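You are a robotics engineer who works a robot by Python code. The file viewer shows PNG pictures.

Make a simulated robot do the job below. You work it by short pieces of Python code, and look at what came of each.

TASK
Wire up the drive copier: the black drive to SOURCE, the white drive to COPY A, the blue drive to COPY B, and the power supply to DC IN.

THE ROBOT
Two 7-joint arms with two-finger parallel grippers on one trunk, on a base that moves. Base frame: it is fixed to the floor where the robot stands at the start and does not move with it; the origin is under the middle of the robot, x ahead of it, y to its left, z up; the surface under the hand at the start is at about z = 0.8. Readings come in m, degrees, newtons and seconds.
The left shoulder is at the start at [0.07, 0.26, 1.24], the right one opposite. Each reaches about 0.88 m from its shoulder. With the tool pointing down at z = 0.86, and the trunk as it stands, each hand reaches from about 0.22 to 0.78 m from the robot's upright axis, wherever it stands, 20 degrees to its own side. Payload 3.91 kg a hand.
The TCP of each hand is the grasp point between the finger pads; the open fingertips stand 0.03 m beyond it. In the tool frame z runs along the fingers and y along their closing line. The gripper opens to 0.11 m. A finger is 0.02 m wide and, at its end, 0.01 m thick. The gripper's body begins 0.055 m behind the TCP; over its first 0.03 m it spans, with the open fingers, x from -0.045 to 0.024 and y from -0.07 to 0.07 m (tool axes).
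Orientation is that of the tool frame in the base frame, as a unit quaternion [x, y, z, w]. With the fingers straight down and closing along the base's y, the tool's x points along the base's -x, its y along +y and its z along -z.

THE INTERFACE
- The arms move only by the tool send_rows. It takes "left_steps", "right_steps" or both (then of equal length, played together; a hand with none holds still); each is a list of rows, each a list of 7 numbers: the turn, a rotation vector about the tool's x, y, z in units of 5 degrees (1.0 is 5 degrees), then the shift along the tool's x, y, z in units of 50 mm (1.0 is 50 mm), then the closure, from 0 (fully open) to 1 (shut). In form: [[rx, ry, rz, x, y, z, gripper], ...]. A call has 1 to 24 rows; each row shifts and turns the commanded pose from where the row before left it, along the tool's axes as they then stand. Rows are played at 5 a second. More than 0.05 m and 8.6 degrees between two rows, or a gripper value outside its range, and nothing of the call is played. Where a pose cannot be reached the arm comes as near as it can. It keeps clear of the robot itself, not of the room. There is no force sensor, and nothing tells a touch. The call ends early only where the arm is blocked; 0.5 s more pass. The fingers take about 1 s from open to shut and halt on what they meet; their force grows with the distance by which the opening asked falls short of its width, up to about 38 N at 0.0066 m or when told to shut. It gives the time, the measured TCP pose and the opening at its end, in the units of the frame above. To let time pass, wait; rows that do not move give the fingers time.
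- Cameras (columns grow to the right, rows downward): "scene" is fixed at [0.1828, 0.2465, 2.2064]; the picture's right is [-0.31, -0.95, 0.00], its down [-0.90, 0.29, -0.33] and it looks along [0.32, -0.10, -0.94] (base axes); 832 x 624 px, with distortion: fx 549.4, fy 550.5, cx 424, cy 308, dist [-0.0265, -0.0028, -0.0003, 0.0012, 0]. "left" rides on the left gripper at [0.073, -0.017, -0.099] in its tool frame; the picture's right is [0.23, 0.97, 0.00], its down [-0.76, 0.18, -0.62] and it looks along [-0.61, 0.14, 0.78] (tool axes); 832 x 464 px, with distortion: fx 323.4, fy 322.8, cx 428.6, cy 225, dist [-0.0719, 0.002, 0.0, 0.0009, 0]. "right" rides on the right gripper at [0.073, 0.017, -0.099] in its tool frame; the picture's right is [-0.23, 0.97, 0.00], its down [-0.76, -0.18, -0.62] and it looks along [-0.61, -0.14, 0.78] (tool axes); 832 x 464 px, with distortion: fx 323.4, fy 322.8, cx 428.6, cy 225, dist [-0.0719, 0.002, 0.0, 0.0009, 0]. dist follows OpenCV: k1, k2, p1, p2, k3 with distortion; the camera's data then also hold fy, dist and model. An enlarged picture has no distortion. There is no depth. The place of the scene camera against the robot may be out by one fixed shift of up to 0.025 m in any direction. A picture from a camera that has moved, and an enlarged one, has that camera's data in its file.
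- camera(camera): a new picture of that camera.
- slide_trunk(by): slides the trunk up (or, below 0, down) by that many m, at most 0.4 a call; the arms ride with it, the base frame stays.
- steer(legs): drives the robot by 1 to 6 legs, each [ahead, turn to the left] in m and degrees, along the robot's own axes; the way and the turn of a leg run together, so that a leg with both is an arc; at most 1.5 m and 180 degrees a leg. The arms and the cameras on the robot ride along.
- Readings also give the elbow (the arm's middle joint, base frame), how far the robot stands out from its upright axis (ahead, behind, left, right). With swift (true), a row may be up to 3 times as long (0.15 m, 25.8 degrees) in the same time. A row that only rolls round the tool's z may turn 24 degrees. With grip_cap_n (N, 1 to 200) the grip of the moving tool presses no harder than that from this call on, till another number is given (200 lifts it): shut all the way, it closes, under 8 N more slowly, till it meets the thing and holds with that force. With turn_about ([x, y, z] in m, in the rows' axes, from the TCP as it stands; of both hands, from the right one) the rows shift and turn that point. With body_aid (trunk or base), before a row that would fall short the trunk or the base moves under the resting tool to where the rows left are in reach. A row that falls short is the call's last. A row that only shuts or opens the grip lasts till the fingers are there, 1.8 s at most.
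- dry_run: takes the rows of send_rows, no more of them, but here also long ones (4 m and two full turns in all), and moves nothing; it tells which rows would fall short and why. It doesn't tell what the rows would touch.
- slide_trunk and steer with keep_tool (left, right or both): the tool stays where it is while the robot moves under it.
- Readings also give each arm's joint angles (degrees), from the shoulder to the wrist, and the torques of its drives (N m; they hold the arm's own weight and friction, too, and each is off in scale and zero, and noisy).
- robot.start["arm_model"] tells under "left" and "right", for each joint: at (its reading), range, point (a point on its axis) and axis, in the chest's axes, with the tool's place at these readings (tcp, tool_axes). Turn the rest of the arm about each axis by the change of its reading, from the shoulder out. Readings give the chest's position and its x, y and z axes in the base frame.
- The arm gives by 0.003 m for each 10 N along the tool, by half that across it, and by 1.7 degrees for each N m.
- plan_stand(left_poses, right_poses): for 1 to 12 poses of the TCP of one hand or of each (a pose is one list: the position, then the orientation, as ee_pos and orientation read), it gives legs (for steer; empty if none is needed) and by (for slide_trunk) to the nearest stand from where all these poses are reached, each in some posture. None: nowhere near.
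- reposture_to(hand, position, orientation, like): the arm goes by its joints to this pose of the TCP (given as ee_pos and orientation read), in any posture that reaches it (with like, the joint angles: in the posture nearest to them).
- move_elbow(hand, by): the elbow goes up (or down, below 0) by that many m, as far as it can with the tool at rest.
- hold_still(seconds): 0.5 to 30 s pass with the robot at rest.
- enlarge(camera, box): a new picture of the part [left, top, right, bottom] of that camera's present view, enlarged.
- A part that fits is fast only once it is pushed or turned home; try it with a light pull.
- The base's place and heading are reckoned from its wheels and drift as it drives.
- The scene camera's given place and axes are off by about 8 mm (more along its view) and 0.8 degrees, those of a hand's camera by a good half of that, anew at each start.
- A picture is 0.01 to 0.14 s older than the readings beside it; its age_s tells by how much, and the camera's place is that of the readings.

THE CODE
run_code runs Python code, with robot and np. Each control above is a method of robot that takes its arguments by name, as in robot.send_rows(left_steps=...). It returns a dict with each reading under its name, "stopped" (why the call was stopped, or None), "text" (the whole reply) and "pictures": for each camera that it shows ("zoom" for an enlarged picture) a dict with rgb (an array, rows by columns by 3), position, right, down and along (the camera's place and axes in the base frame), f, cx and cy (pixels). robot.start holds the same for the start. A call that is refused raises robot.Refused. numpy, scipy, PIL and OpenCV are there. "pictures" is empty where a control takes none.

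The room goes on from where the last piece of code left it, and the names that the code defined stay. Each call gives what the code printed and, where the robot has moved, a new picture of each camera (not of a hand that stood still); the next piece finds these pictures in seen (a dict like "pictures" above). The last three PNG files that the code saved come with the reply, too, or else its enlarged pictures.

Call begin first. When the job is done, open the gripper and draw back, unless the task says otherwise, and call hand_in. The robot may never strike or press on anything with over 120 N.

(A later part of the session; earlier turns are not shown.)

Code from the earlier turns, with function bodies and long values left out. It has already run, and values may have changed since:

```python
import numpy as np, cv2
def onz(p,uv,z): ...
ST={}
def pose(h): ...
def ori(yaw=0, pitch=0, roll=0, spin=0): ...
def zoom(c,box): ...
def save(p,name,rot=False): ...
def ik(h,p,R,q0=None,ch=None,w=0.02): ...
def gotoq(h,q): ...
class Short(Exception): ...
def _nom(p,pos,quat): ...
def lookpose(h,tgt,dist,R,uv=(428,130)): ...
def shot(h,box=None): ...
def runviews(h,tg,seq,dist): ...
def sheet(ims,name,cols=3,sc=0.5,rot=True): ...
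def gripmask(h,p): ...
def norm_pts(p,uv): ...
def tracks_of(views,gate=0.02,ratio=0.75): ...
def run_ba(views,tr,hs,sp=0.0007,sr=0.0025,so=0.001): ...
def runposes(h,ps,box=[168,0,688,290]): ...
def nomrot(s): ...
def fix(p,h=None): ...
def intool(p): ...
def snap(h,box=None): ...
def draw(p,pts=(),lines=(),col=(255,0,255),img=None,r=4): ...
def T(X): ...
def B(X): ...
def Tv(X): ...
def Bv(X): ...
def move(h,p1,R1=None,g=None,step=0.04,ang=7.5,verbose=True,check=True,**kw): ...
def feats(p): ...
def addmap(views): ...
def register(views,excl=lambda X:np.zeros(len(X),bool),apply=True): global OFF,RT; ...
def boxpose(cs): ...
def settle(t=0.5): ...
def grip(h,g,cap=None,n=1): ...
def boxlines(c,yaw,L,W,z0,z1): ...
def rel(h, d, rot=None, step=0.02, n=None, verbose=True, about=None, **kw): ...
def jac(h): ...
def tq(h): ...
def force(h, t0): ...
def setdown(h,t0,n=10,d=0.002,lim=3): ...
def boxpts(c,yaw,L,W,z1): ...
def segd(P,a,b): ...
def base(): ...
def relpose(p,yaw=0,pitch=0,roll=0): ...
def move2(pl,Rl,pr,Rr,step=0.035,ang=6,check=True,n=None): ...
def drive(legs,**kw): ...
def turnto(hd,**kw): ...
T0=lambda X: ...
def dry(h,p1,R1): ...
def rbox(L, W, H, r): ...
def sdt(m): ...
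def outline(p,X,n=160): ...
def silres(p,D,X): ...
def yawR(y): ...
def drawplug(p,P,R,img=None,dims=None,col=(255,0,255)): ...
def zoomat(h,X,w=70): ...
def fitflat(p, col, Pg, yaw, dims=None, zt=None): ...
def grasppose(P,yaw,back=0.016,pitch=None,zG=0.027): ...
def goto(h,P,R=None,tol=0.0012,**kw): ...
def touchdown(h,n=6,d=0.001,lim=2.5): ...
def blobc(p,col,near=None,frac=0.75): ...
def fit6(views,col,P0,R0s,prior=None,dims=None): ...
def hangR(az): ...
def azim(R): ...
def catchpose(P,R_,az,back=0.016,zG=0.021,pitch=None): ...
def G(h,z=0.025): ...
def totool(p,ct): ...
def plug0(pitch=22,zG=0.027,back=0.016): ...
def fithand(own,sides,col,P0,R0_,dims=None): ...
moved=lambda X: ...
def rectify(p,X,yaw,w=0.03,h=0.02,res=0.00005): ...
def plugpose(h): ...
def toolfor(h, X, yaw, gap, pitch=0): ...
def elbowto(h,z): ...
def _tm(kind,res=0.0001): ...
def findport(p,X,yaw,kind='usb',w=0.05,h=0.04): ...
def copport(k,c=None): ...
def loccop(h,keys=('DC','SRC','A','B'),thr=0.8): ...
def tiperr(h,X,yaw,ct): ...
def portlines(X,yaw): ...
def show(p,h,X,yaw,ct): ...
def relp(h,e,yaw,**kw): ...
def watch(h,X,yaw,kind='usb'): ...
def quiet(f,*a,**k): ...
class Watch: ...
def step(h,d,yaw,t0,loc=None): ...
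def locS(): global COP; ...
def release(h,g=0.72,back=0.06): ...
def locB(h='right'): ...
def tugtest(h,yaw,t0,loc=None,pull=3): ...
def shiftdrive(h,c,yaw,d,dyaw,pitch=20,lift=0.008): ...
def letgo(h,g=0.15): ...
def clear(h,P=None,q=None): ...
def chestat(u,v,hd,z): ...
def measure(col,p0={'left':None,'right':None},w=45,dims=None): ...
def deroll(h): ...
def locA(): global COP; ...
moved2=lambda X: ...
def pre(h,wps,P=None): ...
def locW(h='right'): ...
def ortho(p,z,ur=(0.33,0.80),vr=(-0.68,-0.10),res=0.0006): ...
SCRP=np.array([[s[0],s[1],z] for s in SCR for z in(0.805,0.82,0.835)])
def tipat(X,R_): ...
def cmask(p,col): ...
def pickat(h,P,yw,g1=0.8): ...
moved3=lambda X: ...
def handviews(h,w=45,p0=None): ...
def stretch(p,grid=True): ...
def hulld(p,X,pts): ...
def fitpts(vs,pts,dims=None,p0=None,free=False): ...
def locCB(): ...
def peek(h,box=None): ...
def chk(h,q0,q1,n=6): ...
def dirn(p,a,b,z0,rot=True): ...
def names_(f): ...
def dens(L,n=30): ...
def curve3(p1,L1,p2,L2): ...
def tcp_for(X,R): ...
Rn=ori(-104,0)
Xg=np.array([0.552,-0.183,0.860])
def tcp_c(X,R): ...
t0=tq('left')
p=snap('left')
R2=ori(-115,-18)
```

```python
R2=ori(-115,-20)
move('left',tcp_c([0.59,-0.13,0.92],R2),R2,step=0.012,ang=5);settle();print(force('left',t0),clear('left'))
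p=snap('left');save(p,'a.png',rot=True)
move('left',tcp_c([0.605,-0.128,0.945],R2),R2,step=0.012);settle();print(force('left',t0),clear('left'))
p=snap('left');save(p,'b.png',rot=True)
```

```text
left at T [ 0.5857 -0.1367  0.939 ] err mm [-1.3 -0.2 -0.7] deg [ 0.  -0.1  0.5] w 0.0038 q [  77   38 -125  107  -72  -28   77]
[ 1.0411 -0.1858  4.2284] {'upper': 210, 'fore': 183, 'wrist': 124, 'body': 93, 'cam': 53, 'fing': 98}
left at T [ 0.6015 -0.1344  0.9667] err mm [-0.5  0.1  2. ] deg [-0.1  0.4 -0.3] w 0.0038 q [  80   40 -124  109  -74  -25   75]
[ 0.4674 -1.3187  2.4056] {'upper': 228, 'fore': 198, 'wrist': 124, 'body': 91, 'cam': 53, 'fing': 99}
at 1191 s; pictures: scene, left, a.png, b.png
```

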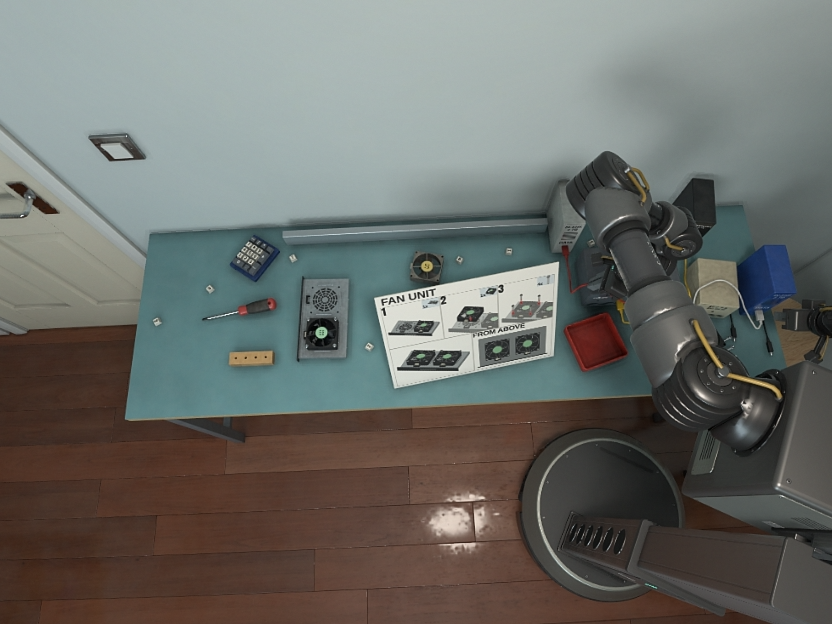

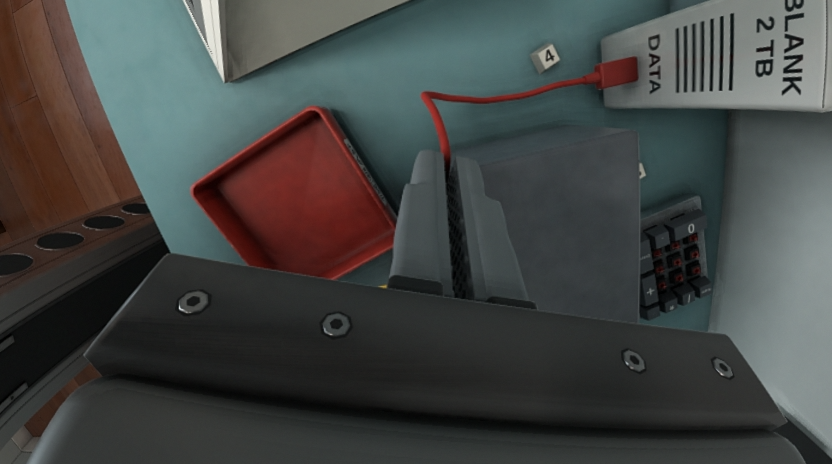

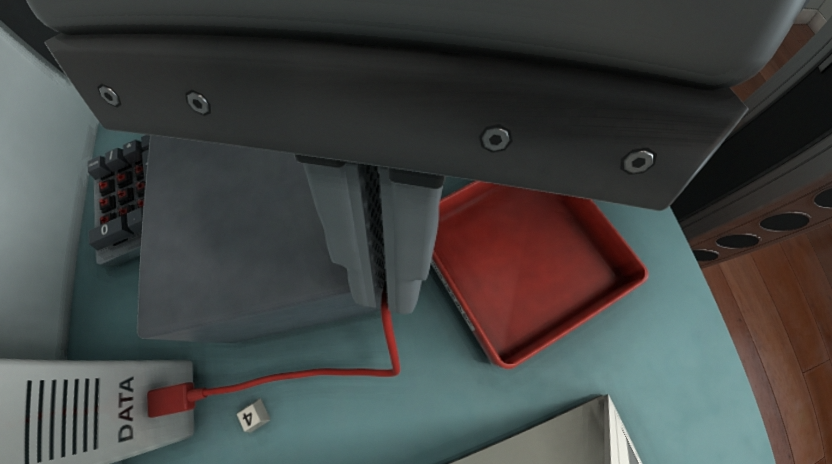

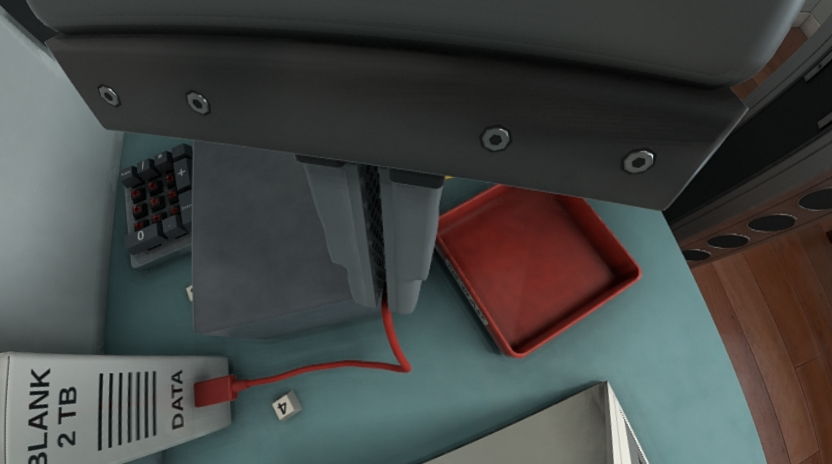

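```python
move('left',tcp_c([0.64,-0.15,0.95],R2),R2,step=0.012);settle();print(force('left',t0),clear('left'))
p=snap('left');save(p,'a.png',rot=True)
R3=ori(-120,-8)
move('left',tcp_c([0.645,-0.195,0.93],R3),R3,step=0.012,ang=5);settle();print(force('left',t0),clear('left'))
p=snap('left');save(p,'b.png',rot=True)
z=zoom('scene',[540,200,700,380]);save(z,'c.png')
```

```text
left at T [ 0.6385 -0.1573  0.97  ] err mm [ 1.5 -0.8  0.3] deg [-0.2 -0.  -0.1] w 0.0038 q [  81   38 -122  101  -73  -21   70]
[ 2.4116 -0.9739  3.8768] {'upper': 234, 'fore': 213, 'wrist': 144, 'body': 104, 'cam': 78, 'fing': 135}
left at T [ 0.6434 -0.1978  0.9493] err mm [-0.2 -0.2 -1.5] deg [ 0.5 -0.   0.1] w 0.0038 q [  79   39 -119   96  -62  -17   55]
[ 2.4549 -0.9647  4.7665] {'upper': 225, 'fore': 201, 'wrist': 157, 'body': 125, 'cam': 96, 'fing': 174}
at 1195 s; pictures: scene, left, a.png, b.png, c.png
```

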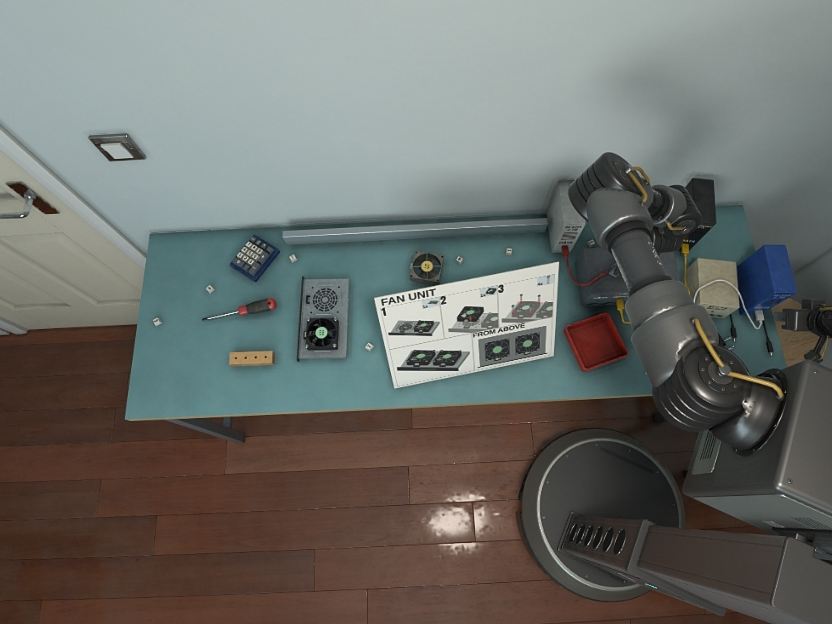

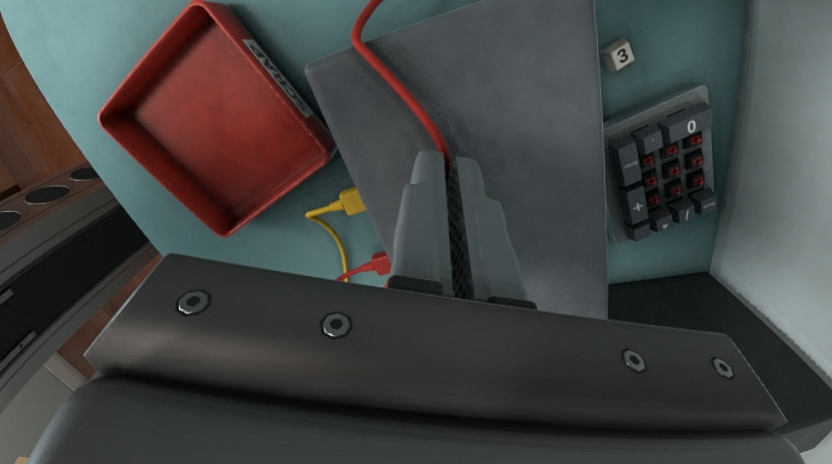

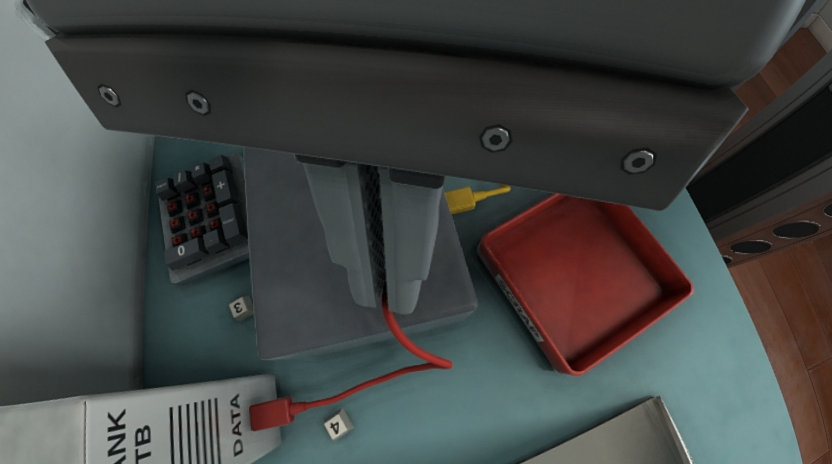

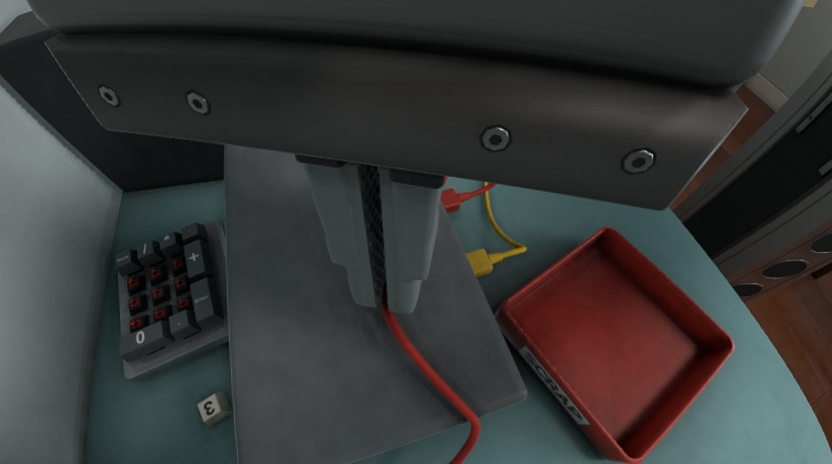

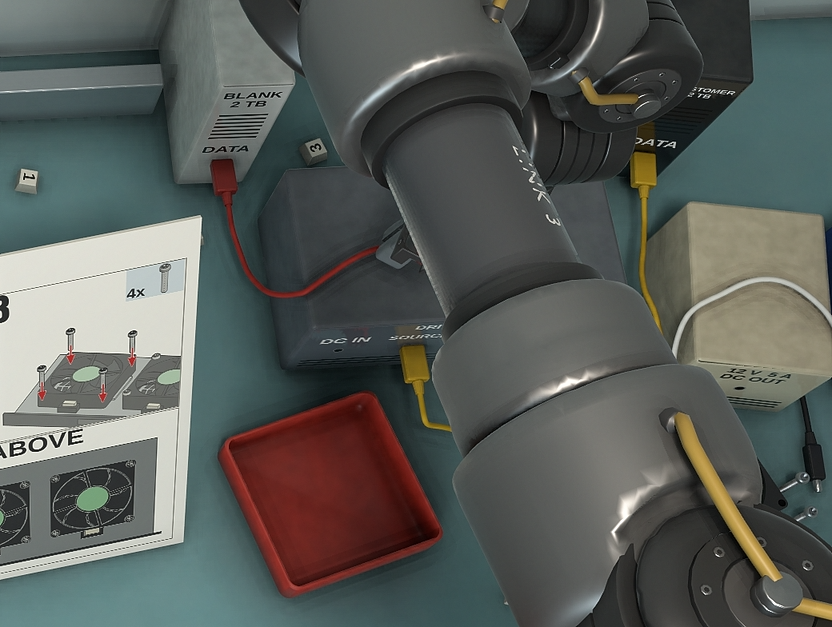

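```python
R3=ori(-118,0)
move('left',tcp_c([0.65,-0.208,0.909],R3),R3,step=0.012,ang=5);settle();print(force('left',t0),clear('left'))
grip('left',0.8);settle()
rel('left',[0,0,0.07],step=0.02);settle()
p=snap('left');save(p,'a.png',rot=True)
move('left',B([0.53,-0.22,1.02]),ori(-50,12),g=0.0);settle()
VRED1=snap('left');save(VRED1,'b.png',rot=True)
```

```text
left at T [ 0.6513 -0.208   0.9295] err mm [ 1.3  0.  -0.5] deg [ 0.2 -0.1  0. ] w 0.0038 q [  76   42 -117   91  -54  -11   48]
[ 4.4288 -1.7441  2.1733] {'upper': 210, 'fore': 177, 'wrist': 153, 'body': 132, 'cam': 99, 'fing': 183}
left width 0.0216 None
left at T [ 0.6506 -0.2092  0.9996] moved mm [ 0.6 -1.3 69.8] w 0.0216
left at T [ 0.5294 -0.2198  1.02  ] err mm [-0.6  0.2  0. ] deg [0.  0.1 0.3] w 0.1098 q [  79   49 -112  132  -64  -35  145]
at 1202 s; pictures: scene, left, a.png, b.png
```

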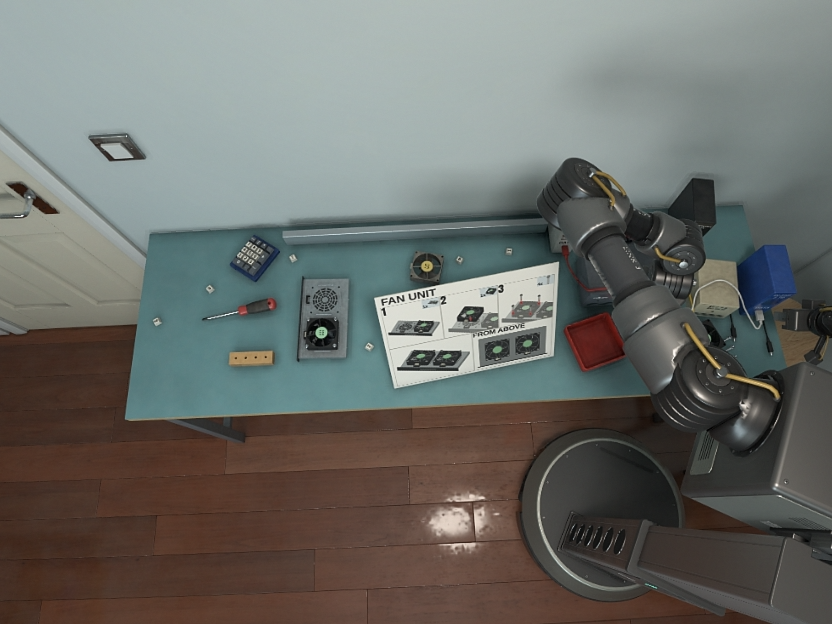

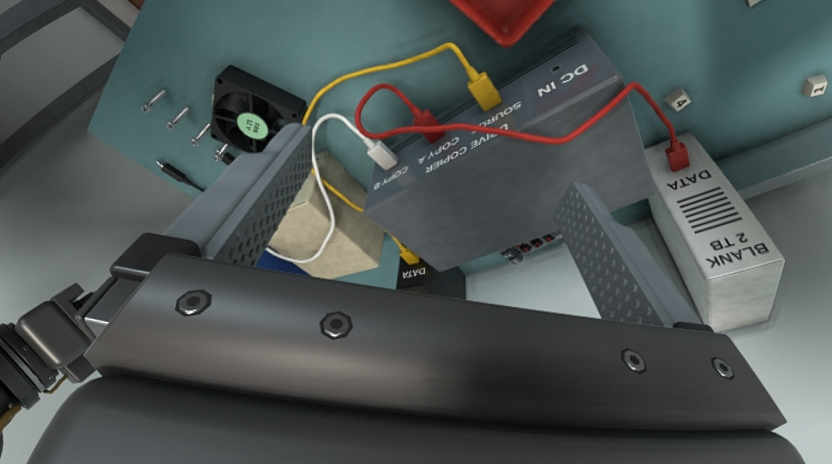

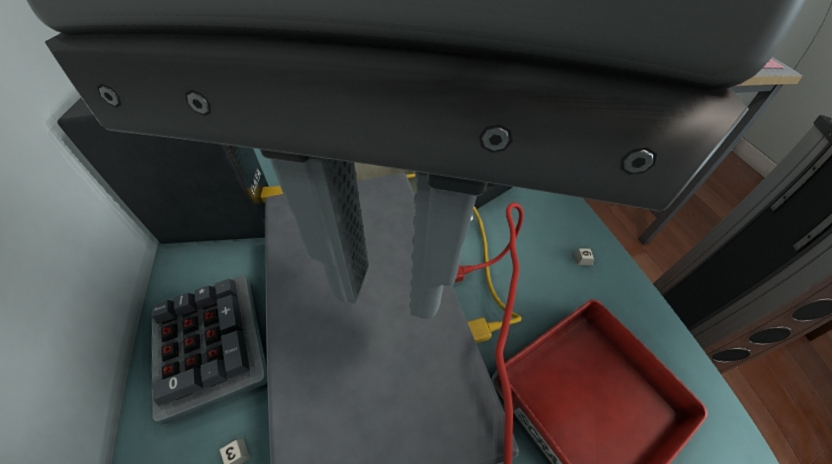

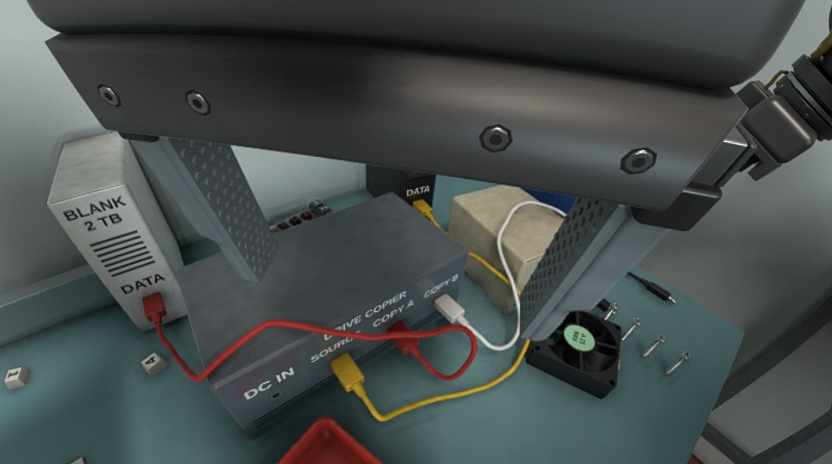

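```python
move('left',B([0.52,-0.27,1.02]),ori(-90,0));settle()
VRED2=snap('left');save(stretch(VRED2),'a.png');save(stretch(VRED1),'b.png')
```

```text
left at T [ 0.5214 -0.2699  1.0197] err mm [ 1.4  0.1 -0.3] deg [ 0.   0.2 -0.3] w 0.1098 q [  82   34 -112  122  -70  -19  114]
at 1204 s; pictures: scene, left, a.png, b.png
```

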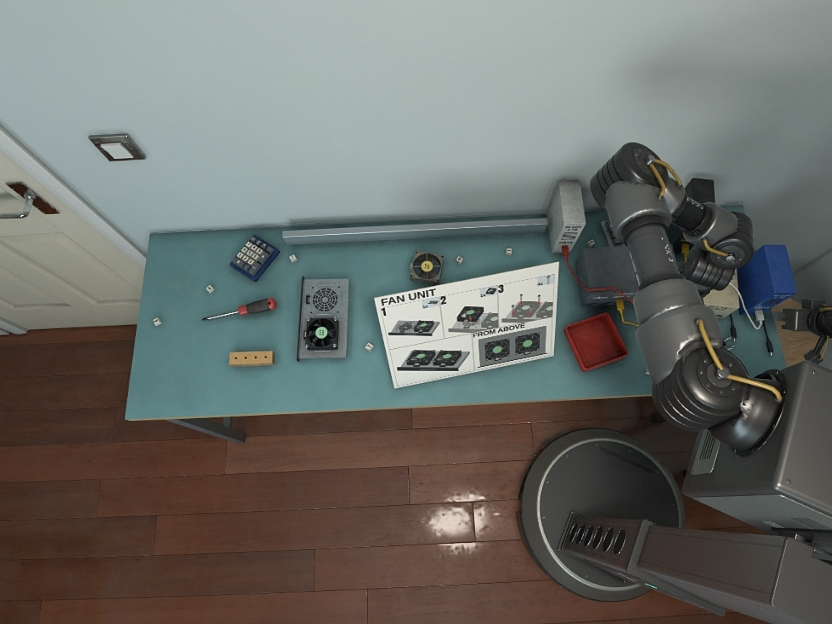

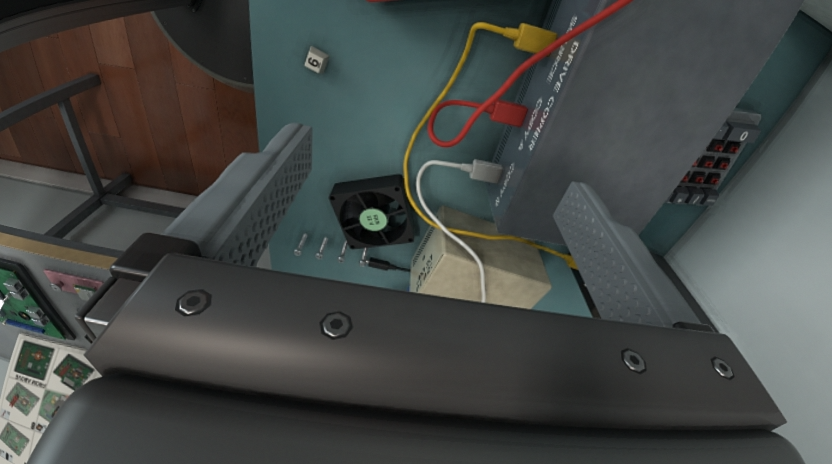

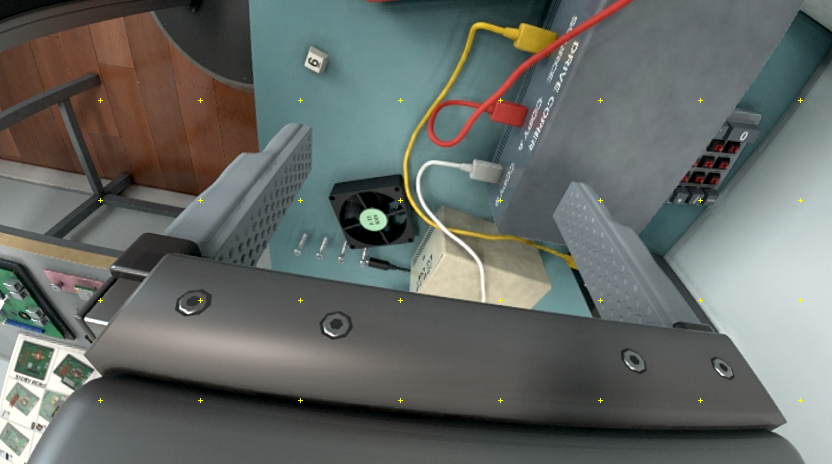

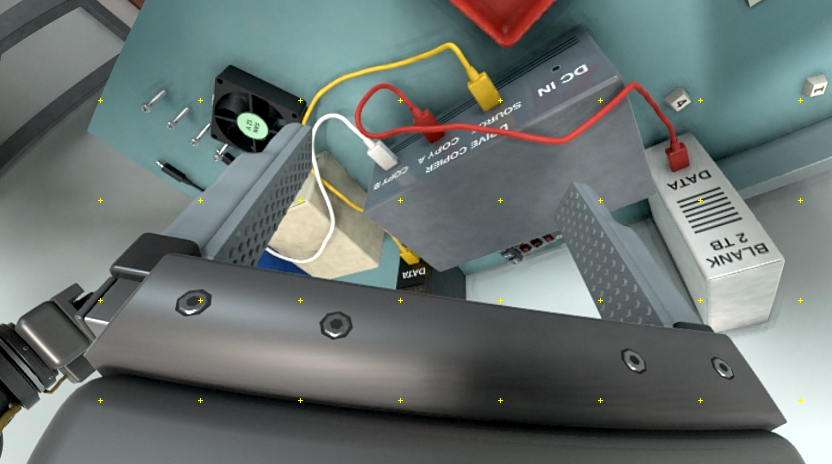

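```python
L1=[(565,142),(540,139),(500,132),(460,127),(420,129),(385,133),(366,136),(357,115)]
L2=[(630,0),(600,16),(560,41),(525,66),(490,102),(468,128),(450,144),(433,140),(430,120)]
RC=curve3(VRED1,L1,VRED2,L2)
z=zoom('scene',[550,240,660,330]);save(stretch(z),'a.png')
ZS=z
```

```text
(565, 142) [ 0.597 -0.185  0.927] 3.77 [630.   0.]
(540, 139) [ 0.589 -0.194  0.927] 0.06 [614.   9.]
(500, 132) [ 0.572 -0.212  0.924] 0.07 [567.  37.]
(460, 127) [ 0.558 -0.233  0.918] 0.18 [524.  67.]
(420, 129) [ 0.547 -0.257  0.912] 0.22 [491. 101.]
(385, 133) [ 0.538 -0.281  0.907] 0.1 [464. 131.]
(366, 136) [ 0.529 -0.288  0.916] 0.01 [448. 144.]
(357, 115) [ 0.518 -0.291  0.9  ] 0.02 [432. 135.]
at 1204 s; pictures: a.png
```

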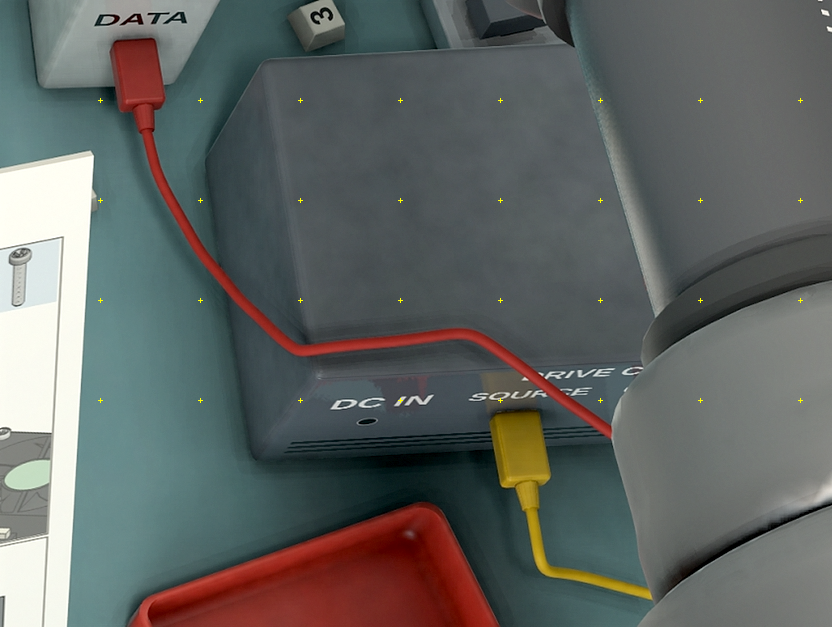

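```python
move('left',B([0.59,-0.30,1.06]),ori(-103,10))
pre('right',[(B([0.455,-0.603,0.93]),ori(-7,0)),(B([0.455,-0.603,0.832]),ori(-7,0))],SCRP)
move('right',B([0.45,-0.603,0.92]),ori(-7,2),g=0.78);settle()
p=snap('right');save(p,'a.png',rot=True)
z=zoomat('right',B([0.455,-0.603,0.806]),w=60);save(stretch(z),'b.png');ZB=z
```

```text
left at T [ 0.5895 -0.2998  1.0601] err mm [-0.5  0.2  0.1] deg [-0.  -0.4 -0.1] w 0.1098 q [  87   41 -108  113  -63   -9   85]
[ 0.455 -0.603  0.93 ] [  72   10 -108   79  -66  -14  138] 0.0 18 [ 0.3  -0.75  1.29] {'upper': 480, 'fore': 338, 'wrist': 212, 'body': 153, 'cam': 194, 'fing': 108}
[ 0.455 -0.603  0.832] [ 53   7 -88  56 -65 -28 111] 0.0 19 [ 0.26 -0.71  1.19] {'upper': 384, 'fore': 251, 'wrist': 130, 'body': 63, 'cam': 111, 'fing': 86}
right at T [ 0.4518 -0.6029  0.9208] err mm [1.8 0.1 0.8] deg [0.1 0.1 0.1] w 0.025 q [  68   12 -102   80  -68  -20  135]
at 1207 s; pictures: scene, right, left, a.png, b.png
```

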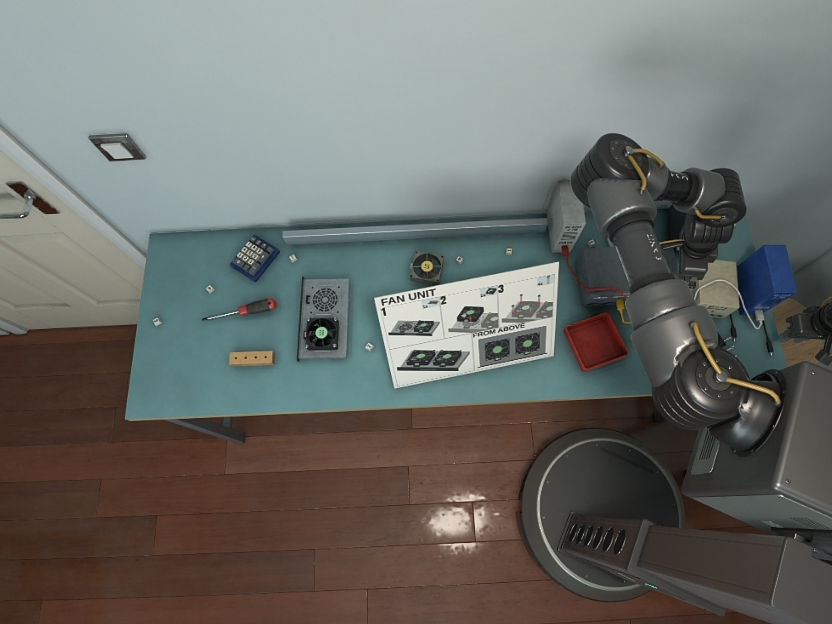

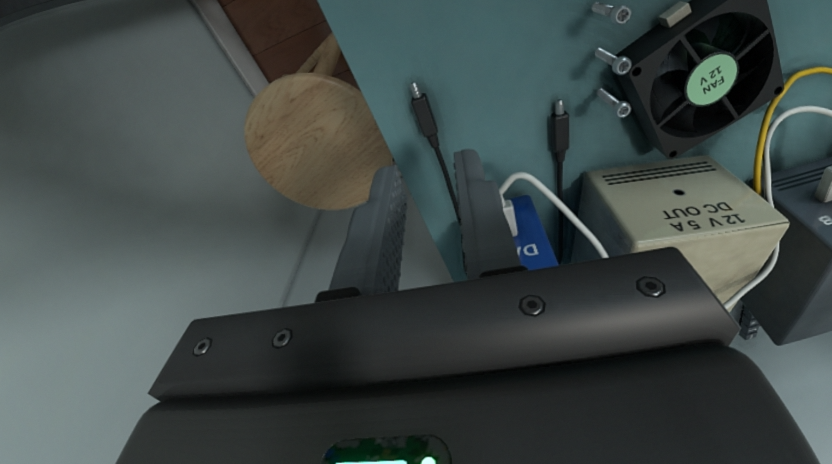

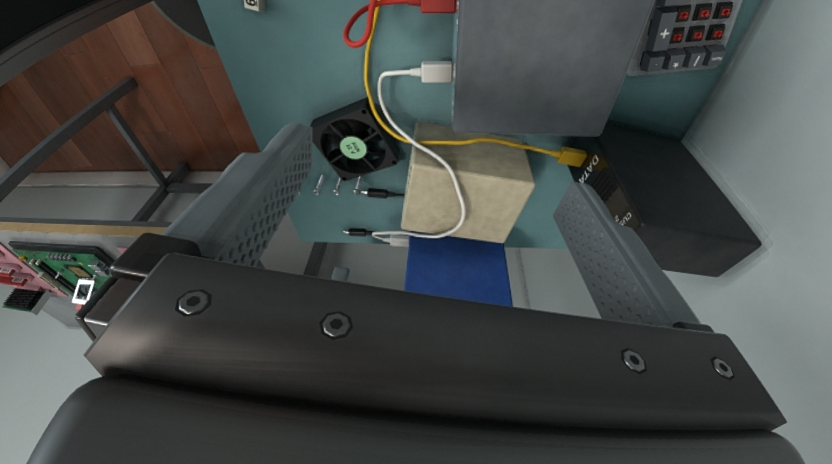

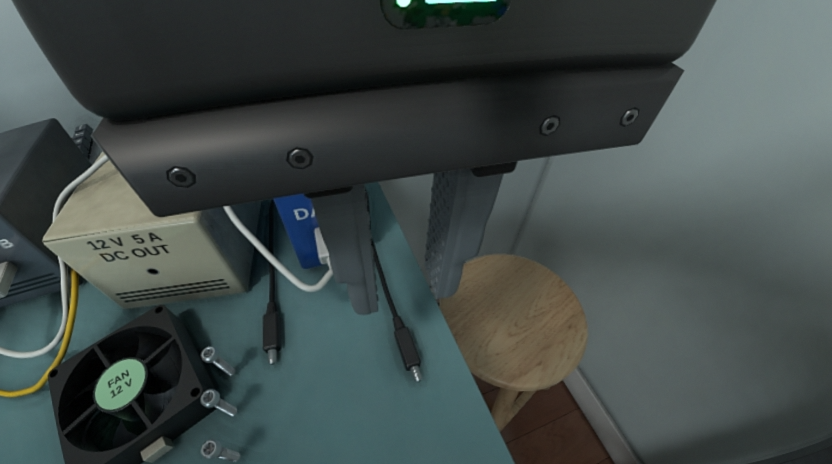

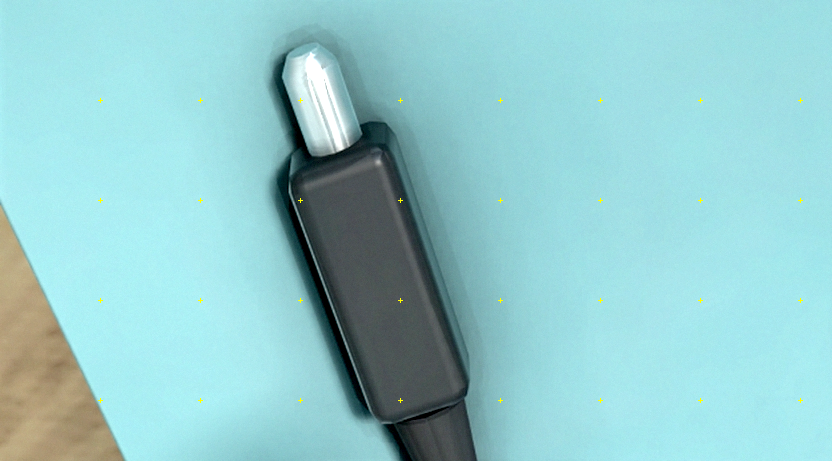

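```python
C=[T(onz(ZB,uv,0.811)) for uv in [(292,180),(388,148),(468,398),(378,423)]]
print(np.round(C,4))
fr=(C[0]+C[1])/2;re=(C[2]+C[3])/2;d=fr-re;L=np.linalg.norm(d);d/=L
yw=np.degrees(np.arctan2(d[1],d[0]));print(fr,L,yw,np.linalg.norm(C[0]-C[1]))
cen=(fr+re)/2
Gb=cen-0.0025*d;Gb[2]=0.832
Rb=ori(yw-180,0)
move('right',B(Gb+[0,0,0.04]),Rb,step=0.02)
goto('right',B(Gb+[0,0,0.012]),Rb,step=0.015)
print(clear('right',SCRP))
p=snap('right');save(p,'a.png',rot=True)
z=zoom('left',[290,130,560,290]);save(z,'b.png')
```

```text
[[ 0.4425 -0.6111  0.811 ]
 [ 0.4429 -0.6015  0.811 ]
 [ 0.4691 -0.6028  0.811 ]
 [ 0.4684 -0.6124  0.811 ]]
[ 0.4427 -0.6063  0.811 ] 0.02615269052695534 177.2052989852886 0.009660111105553358
right at T [ 0.4577 -0.6068  0.8716] err mm [-0.5  0.2 -0.4] deg [ 0.1 -0.1 -0.1] w 0.025 q [  64    8 -105   67  -63  -17  123]
right at T [ 0.4583 -0.6072  0.8443] err mm [ 0.1 -0.1  0.3] w 0.025 q [  62    6 -108   62  -59  -15  120]
{'upper': 414, 'fore': 261, 'wrist': 141, 'body': 75, 'cam': 126, 'fing': 90}
at 1210 s; pictures: scene, right, a.png, b.png
```

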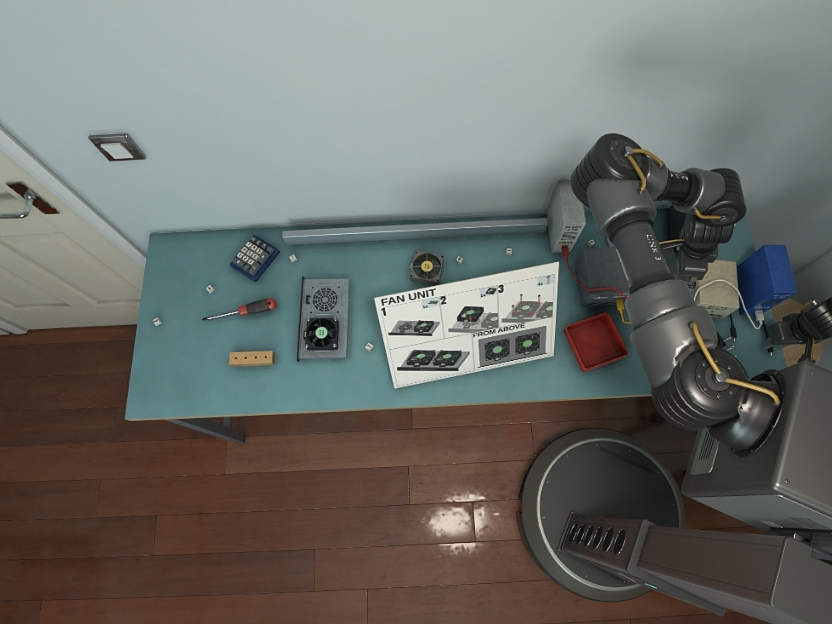

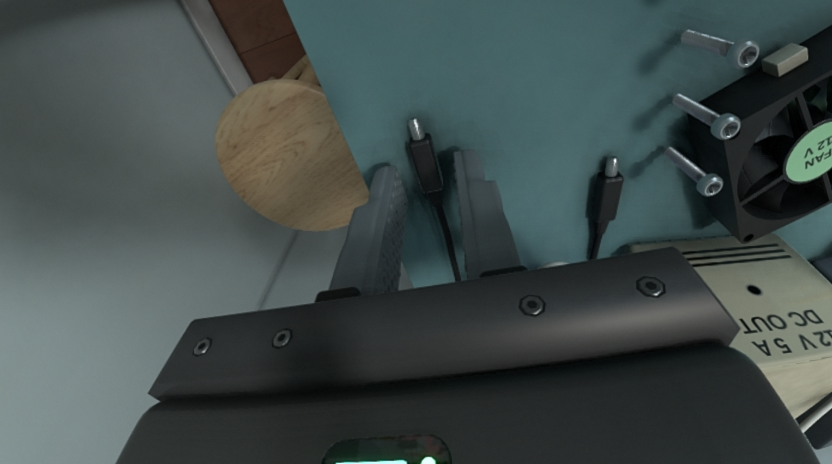

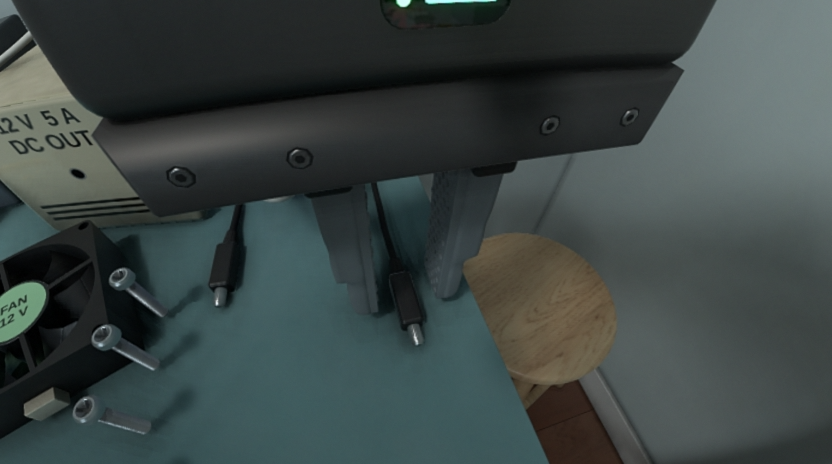

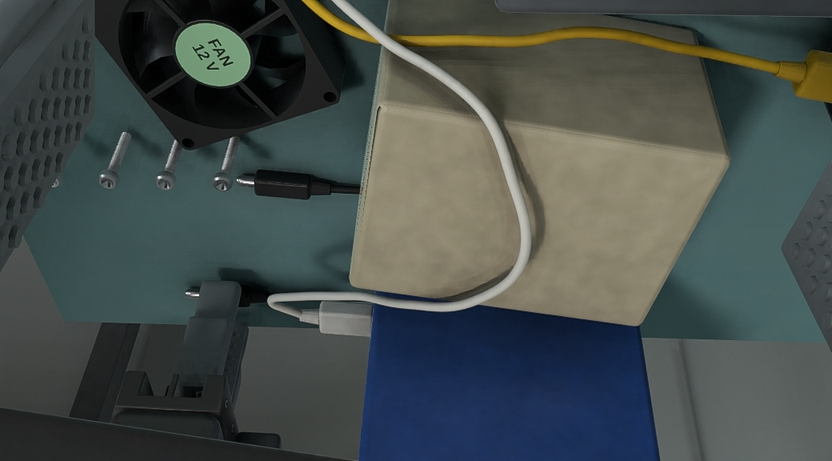

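```python
goto('right',B(Gb+[0,0,0.003]),Rb,step=0.01)
touchdown('right',n=6)
rel('right',[0,0,0.0015],n=1);settle()
grip('right',0.87);grip('right',1.0);settle()
print(ST['right_width'],T(pose('right')[0]))
z=zoomat('right',B([0.452,-0.606,0.806]),w=70);save(stretch(z),'a.png')
```

```text
right at T [ 0.4581 -0.6066  0.8358] err mm [-0.2  0.4  0.8] w 0.025 q [  61    6 -108   60  -58  -15  119]
  z 0.8336 [-0.4  0.1  1.3]
  z 0.833 [0.2 0.3 0.2]
  z 0.8329 [-0.8  0.1  1.5]
  z 0.8305 [-0.7  0.1  1.1]
  z 0.8305 [-0.2  0.4 -1.6]
  z 0.8305 [-0.9  0.7 -0.4]
right at T [ 0.4593 -0.6075  0.8303] moved mm [ 0.7  1.3 -0.2] w 0.025
right width 0.0138 None
right width 0.0102 None
0.0102 [ 0.4596 -0.6073  0.8298]
at 1221 s; pictures: scene, right, a.png
```

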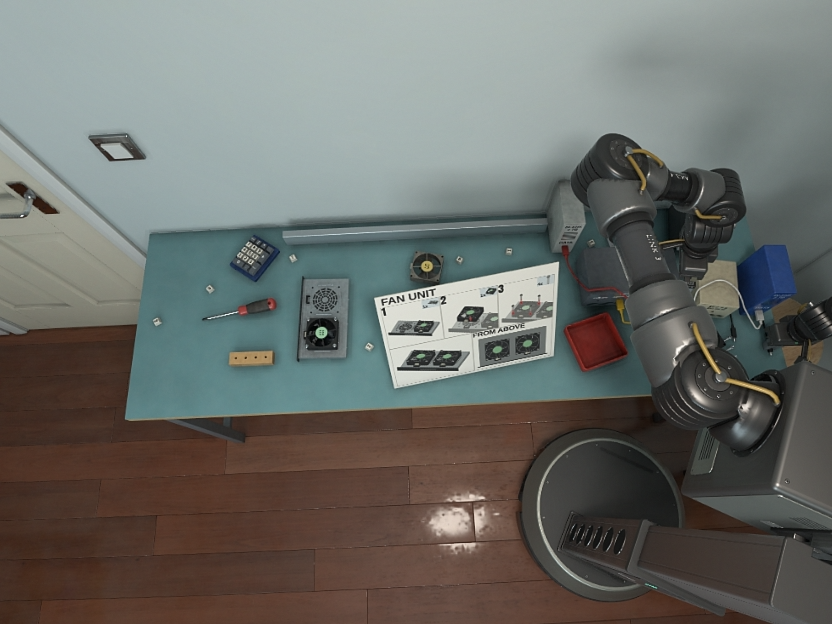

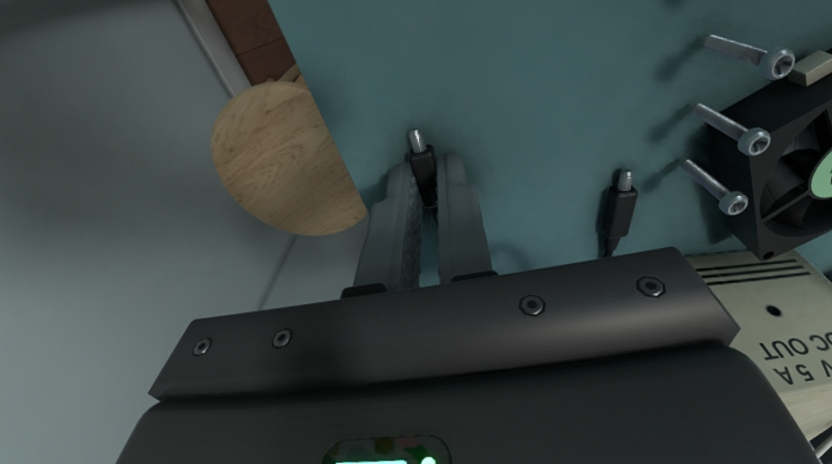

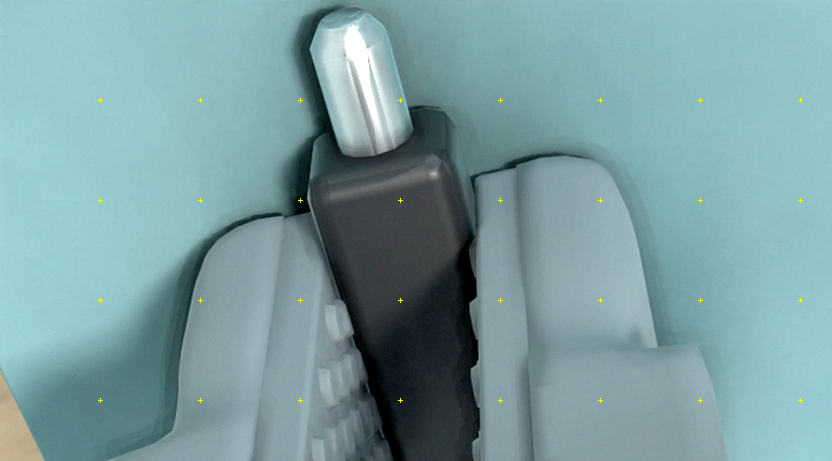

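```python
def tcp_p(X,R): return B(X)-R[:,2]*0.025
WP=[([0.465,-0.62,0.86],-3,0),([0.485,-0.64,0.91],-3,5),([0.53,-0.655,0.955],0,15),([0.60,-0.655,0.995],0,25),([0.70,-0.645,1.005],0,30),([0.71,-0.545,1.03],0,30),([0.70,-0.54,1.15],0,40),([0.68,-0.54,1.35],0,60)]
pre('right',[(tcp_p(x,ori(y,p)),ori(y,p)) for x,y,p in WP],SCRP)
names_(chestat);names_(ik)
for hd in (-15,0):
    ch=chestat(0.064,-0.287,hd,1.426)
    q=np.array(ST['right_joint angles'],float)
    print(hd)
    for x,y,p in WP:
        r=ik('right',tcp_p(x,ori(y,p)),ori(y,p),q,ch,0.1);q=r[0];print(x,np.round(r[0]).astype(int),np.round(r[1:3],3))
```

```text
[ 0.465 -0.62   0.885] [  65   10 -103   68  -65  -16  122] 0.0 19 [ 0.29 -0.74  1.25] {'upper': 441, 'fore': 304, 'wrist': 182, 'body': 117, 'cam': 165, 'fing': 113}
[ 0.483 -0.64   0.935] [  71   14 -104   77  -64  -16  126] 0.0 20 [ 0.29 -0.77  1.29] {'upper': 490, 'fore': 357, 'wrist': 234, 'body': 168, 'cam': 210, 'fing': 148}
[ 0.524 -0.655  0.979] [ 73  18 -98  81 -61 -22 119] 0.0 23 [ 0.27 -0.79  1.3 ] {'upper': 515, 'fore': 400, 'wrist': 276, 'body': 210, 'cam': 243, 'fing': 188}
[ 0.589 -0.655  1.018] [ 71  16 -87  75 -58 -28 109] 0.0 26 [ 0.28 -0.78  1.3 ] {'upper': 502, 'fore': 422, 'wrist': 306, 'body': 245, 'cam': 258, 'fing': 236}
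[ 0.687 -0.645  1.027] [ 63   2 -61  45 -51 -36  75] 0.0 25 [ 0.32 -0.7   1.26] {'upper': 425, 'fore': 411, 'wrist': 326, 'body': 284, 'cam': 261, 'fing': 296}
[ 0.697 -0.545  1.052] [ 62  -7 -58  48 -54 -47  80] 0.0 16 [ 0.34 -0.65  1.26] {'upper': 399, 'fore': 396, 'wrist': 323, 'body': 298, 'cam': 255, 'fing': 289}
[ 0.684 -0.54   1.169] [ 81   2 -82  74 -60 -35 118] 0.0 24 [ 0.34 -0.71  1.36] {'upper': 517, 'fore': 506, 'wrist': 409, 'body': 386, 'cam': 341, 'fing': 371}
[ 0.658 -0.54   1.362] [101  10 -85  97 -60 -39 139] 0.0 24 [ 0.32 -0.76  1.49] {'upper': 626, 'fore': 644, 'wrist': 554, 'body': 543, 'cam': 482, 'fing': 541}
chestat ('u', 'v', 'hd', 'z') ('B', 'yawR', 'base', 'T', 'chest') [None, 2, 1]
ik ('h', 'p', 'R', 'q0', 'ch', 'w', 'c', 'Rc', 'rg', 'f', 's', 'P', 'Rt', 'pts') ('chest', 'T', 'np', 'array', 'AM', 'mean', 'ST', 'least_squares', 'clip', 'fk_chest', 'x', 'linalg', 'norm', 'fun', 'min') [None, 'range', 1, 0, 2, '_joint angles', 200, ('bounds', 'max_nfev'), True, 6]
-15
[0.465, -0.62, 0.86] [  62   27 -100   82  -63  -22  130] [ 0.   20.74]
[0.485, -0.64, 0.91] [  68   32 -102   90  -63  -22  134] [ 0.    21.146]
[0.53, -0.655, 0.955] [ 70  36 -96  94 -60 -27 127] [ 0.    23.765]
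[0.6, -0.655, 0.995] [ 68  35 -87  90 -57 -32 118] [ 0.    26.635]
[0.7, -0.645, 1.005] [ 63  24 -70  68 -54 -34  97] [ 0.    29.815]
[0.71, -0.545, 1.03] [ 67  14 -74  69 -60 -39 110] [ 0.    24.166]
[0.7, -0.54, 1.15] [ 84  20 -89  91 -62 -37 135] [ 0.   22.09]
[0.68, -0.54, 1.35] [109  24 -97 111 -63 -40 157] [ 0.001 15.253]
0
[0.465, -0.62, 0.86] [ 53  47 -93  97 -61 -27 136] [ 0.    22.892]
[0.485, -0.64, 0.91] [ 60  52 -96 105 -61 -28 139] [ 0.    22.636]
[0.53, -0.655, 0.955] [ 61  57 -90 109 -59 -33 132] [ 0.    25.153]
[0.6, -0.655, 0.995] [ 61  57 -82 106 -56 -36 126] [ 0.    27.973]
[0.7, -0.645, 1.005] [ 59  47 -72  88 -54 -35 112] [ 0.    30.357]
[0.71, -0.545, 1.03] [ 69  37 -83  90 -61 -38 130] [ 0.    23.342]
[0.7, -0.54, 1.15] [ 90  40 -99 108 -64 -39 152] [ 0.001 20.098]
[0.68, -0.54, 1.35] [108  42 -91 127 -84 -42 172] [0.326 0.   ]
at 1221 s; pictures: none, as the robot has not moved
```

```python
rel('right',[0.002,-0.002,0.012],step=0.006);settle();t0=tq('right')
for x,y,p in WP[:3]:
    move('right',tcp_p(x,ori(y,p)),ori(y,p),step=0.012,ang=3);settle();print(force('right',t0))
p=snap('right');save(p,'a.png',rot=True)
z=zoom('scene',[680,220,832,380]);save(z,'b.png')
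z=zoom('left',[290,130,560,290]);save(z,'c.png')
```

```text
right at T [ 0.4599 -0.6091  0.8436] moved mm [ 0.2 -1.8 13.8] w 0.0102
right at T [ 0.4663 -0.6205  0.8847] err mm [ 1.3 -0.5 -0.3] deg [ 0.1 -0.  -0. ] w 0.0102 q [  66    9 -104   67  -64  -15  122]
[-0.7183 -0.6503  2.4863]
right at T [ 0.4834 -0.6384  0.934 ] err mm [ 0.6  1.5 -0.9] deg [ 0.2  0.2 -0.2] w 0.0102 q [  71   14 -103   76  -65  -17  126]
[-4.6645 -2.086   7.1382]
right at T [ 0.5235 -0.6552  0.9787] err mm [-0.  -0.2 -0.4] deg [-0.1  0.3 -0.2] w 0.0102 q [  74   18 -100   81  -60  -21  121]
[-1.7607 -2.3855  6.4892]
at 1229 s; pictures: scene, right, a.png, b.png, c.png
```

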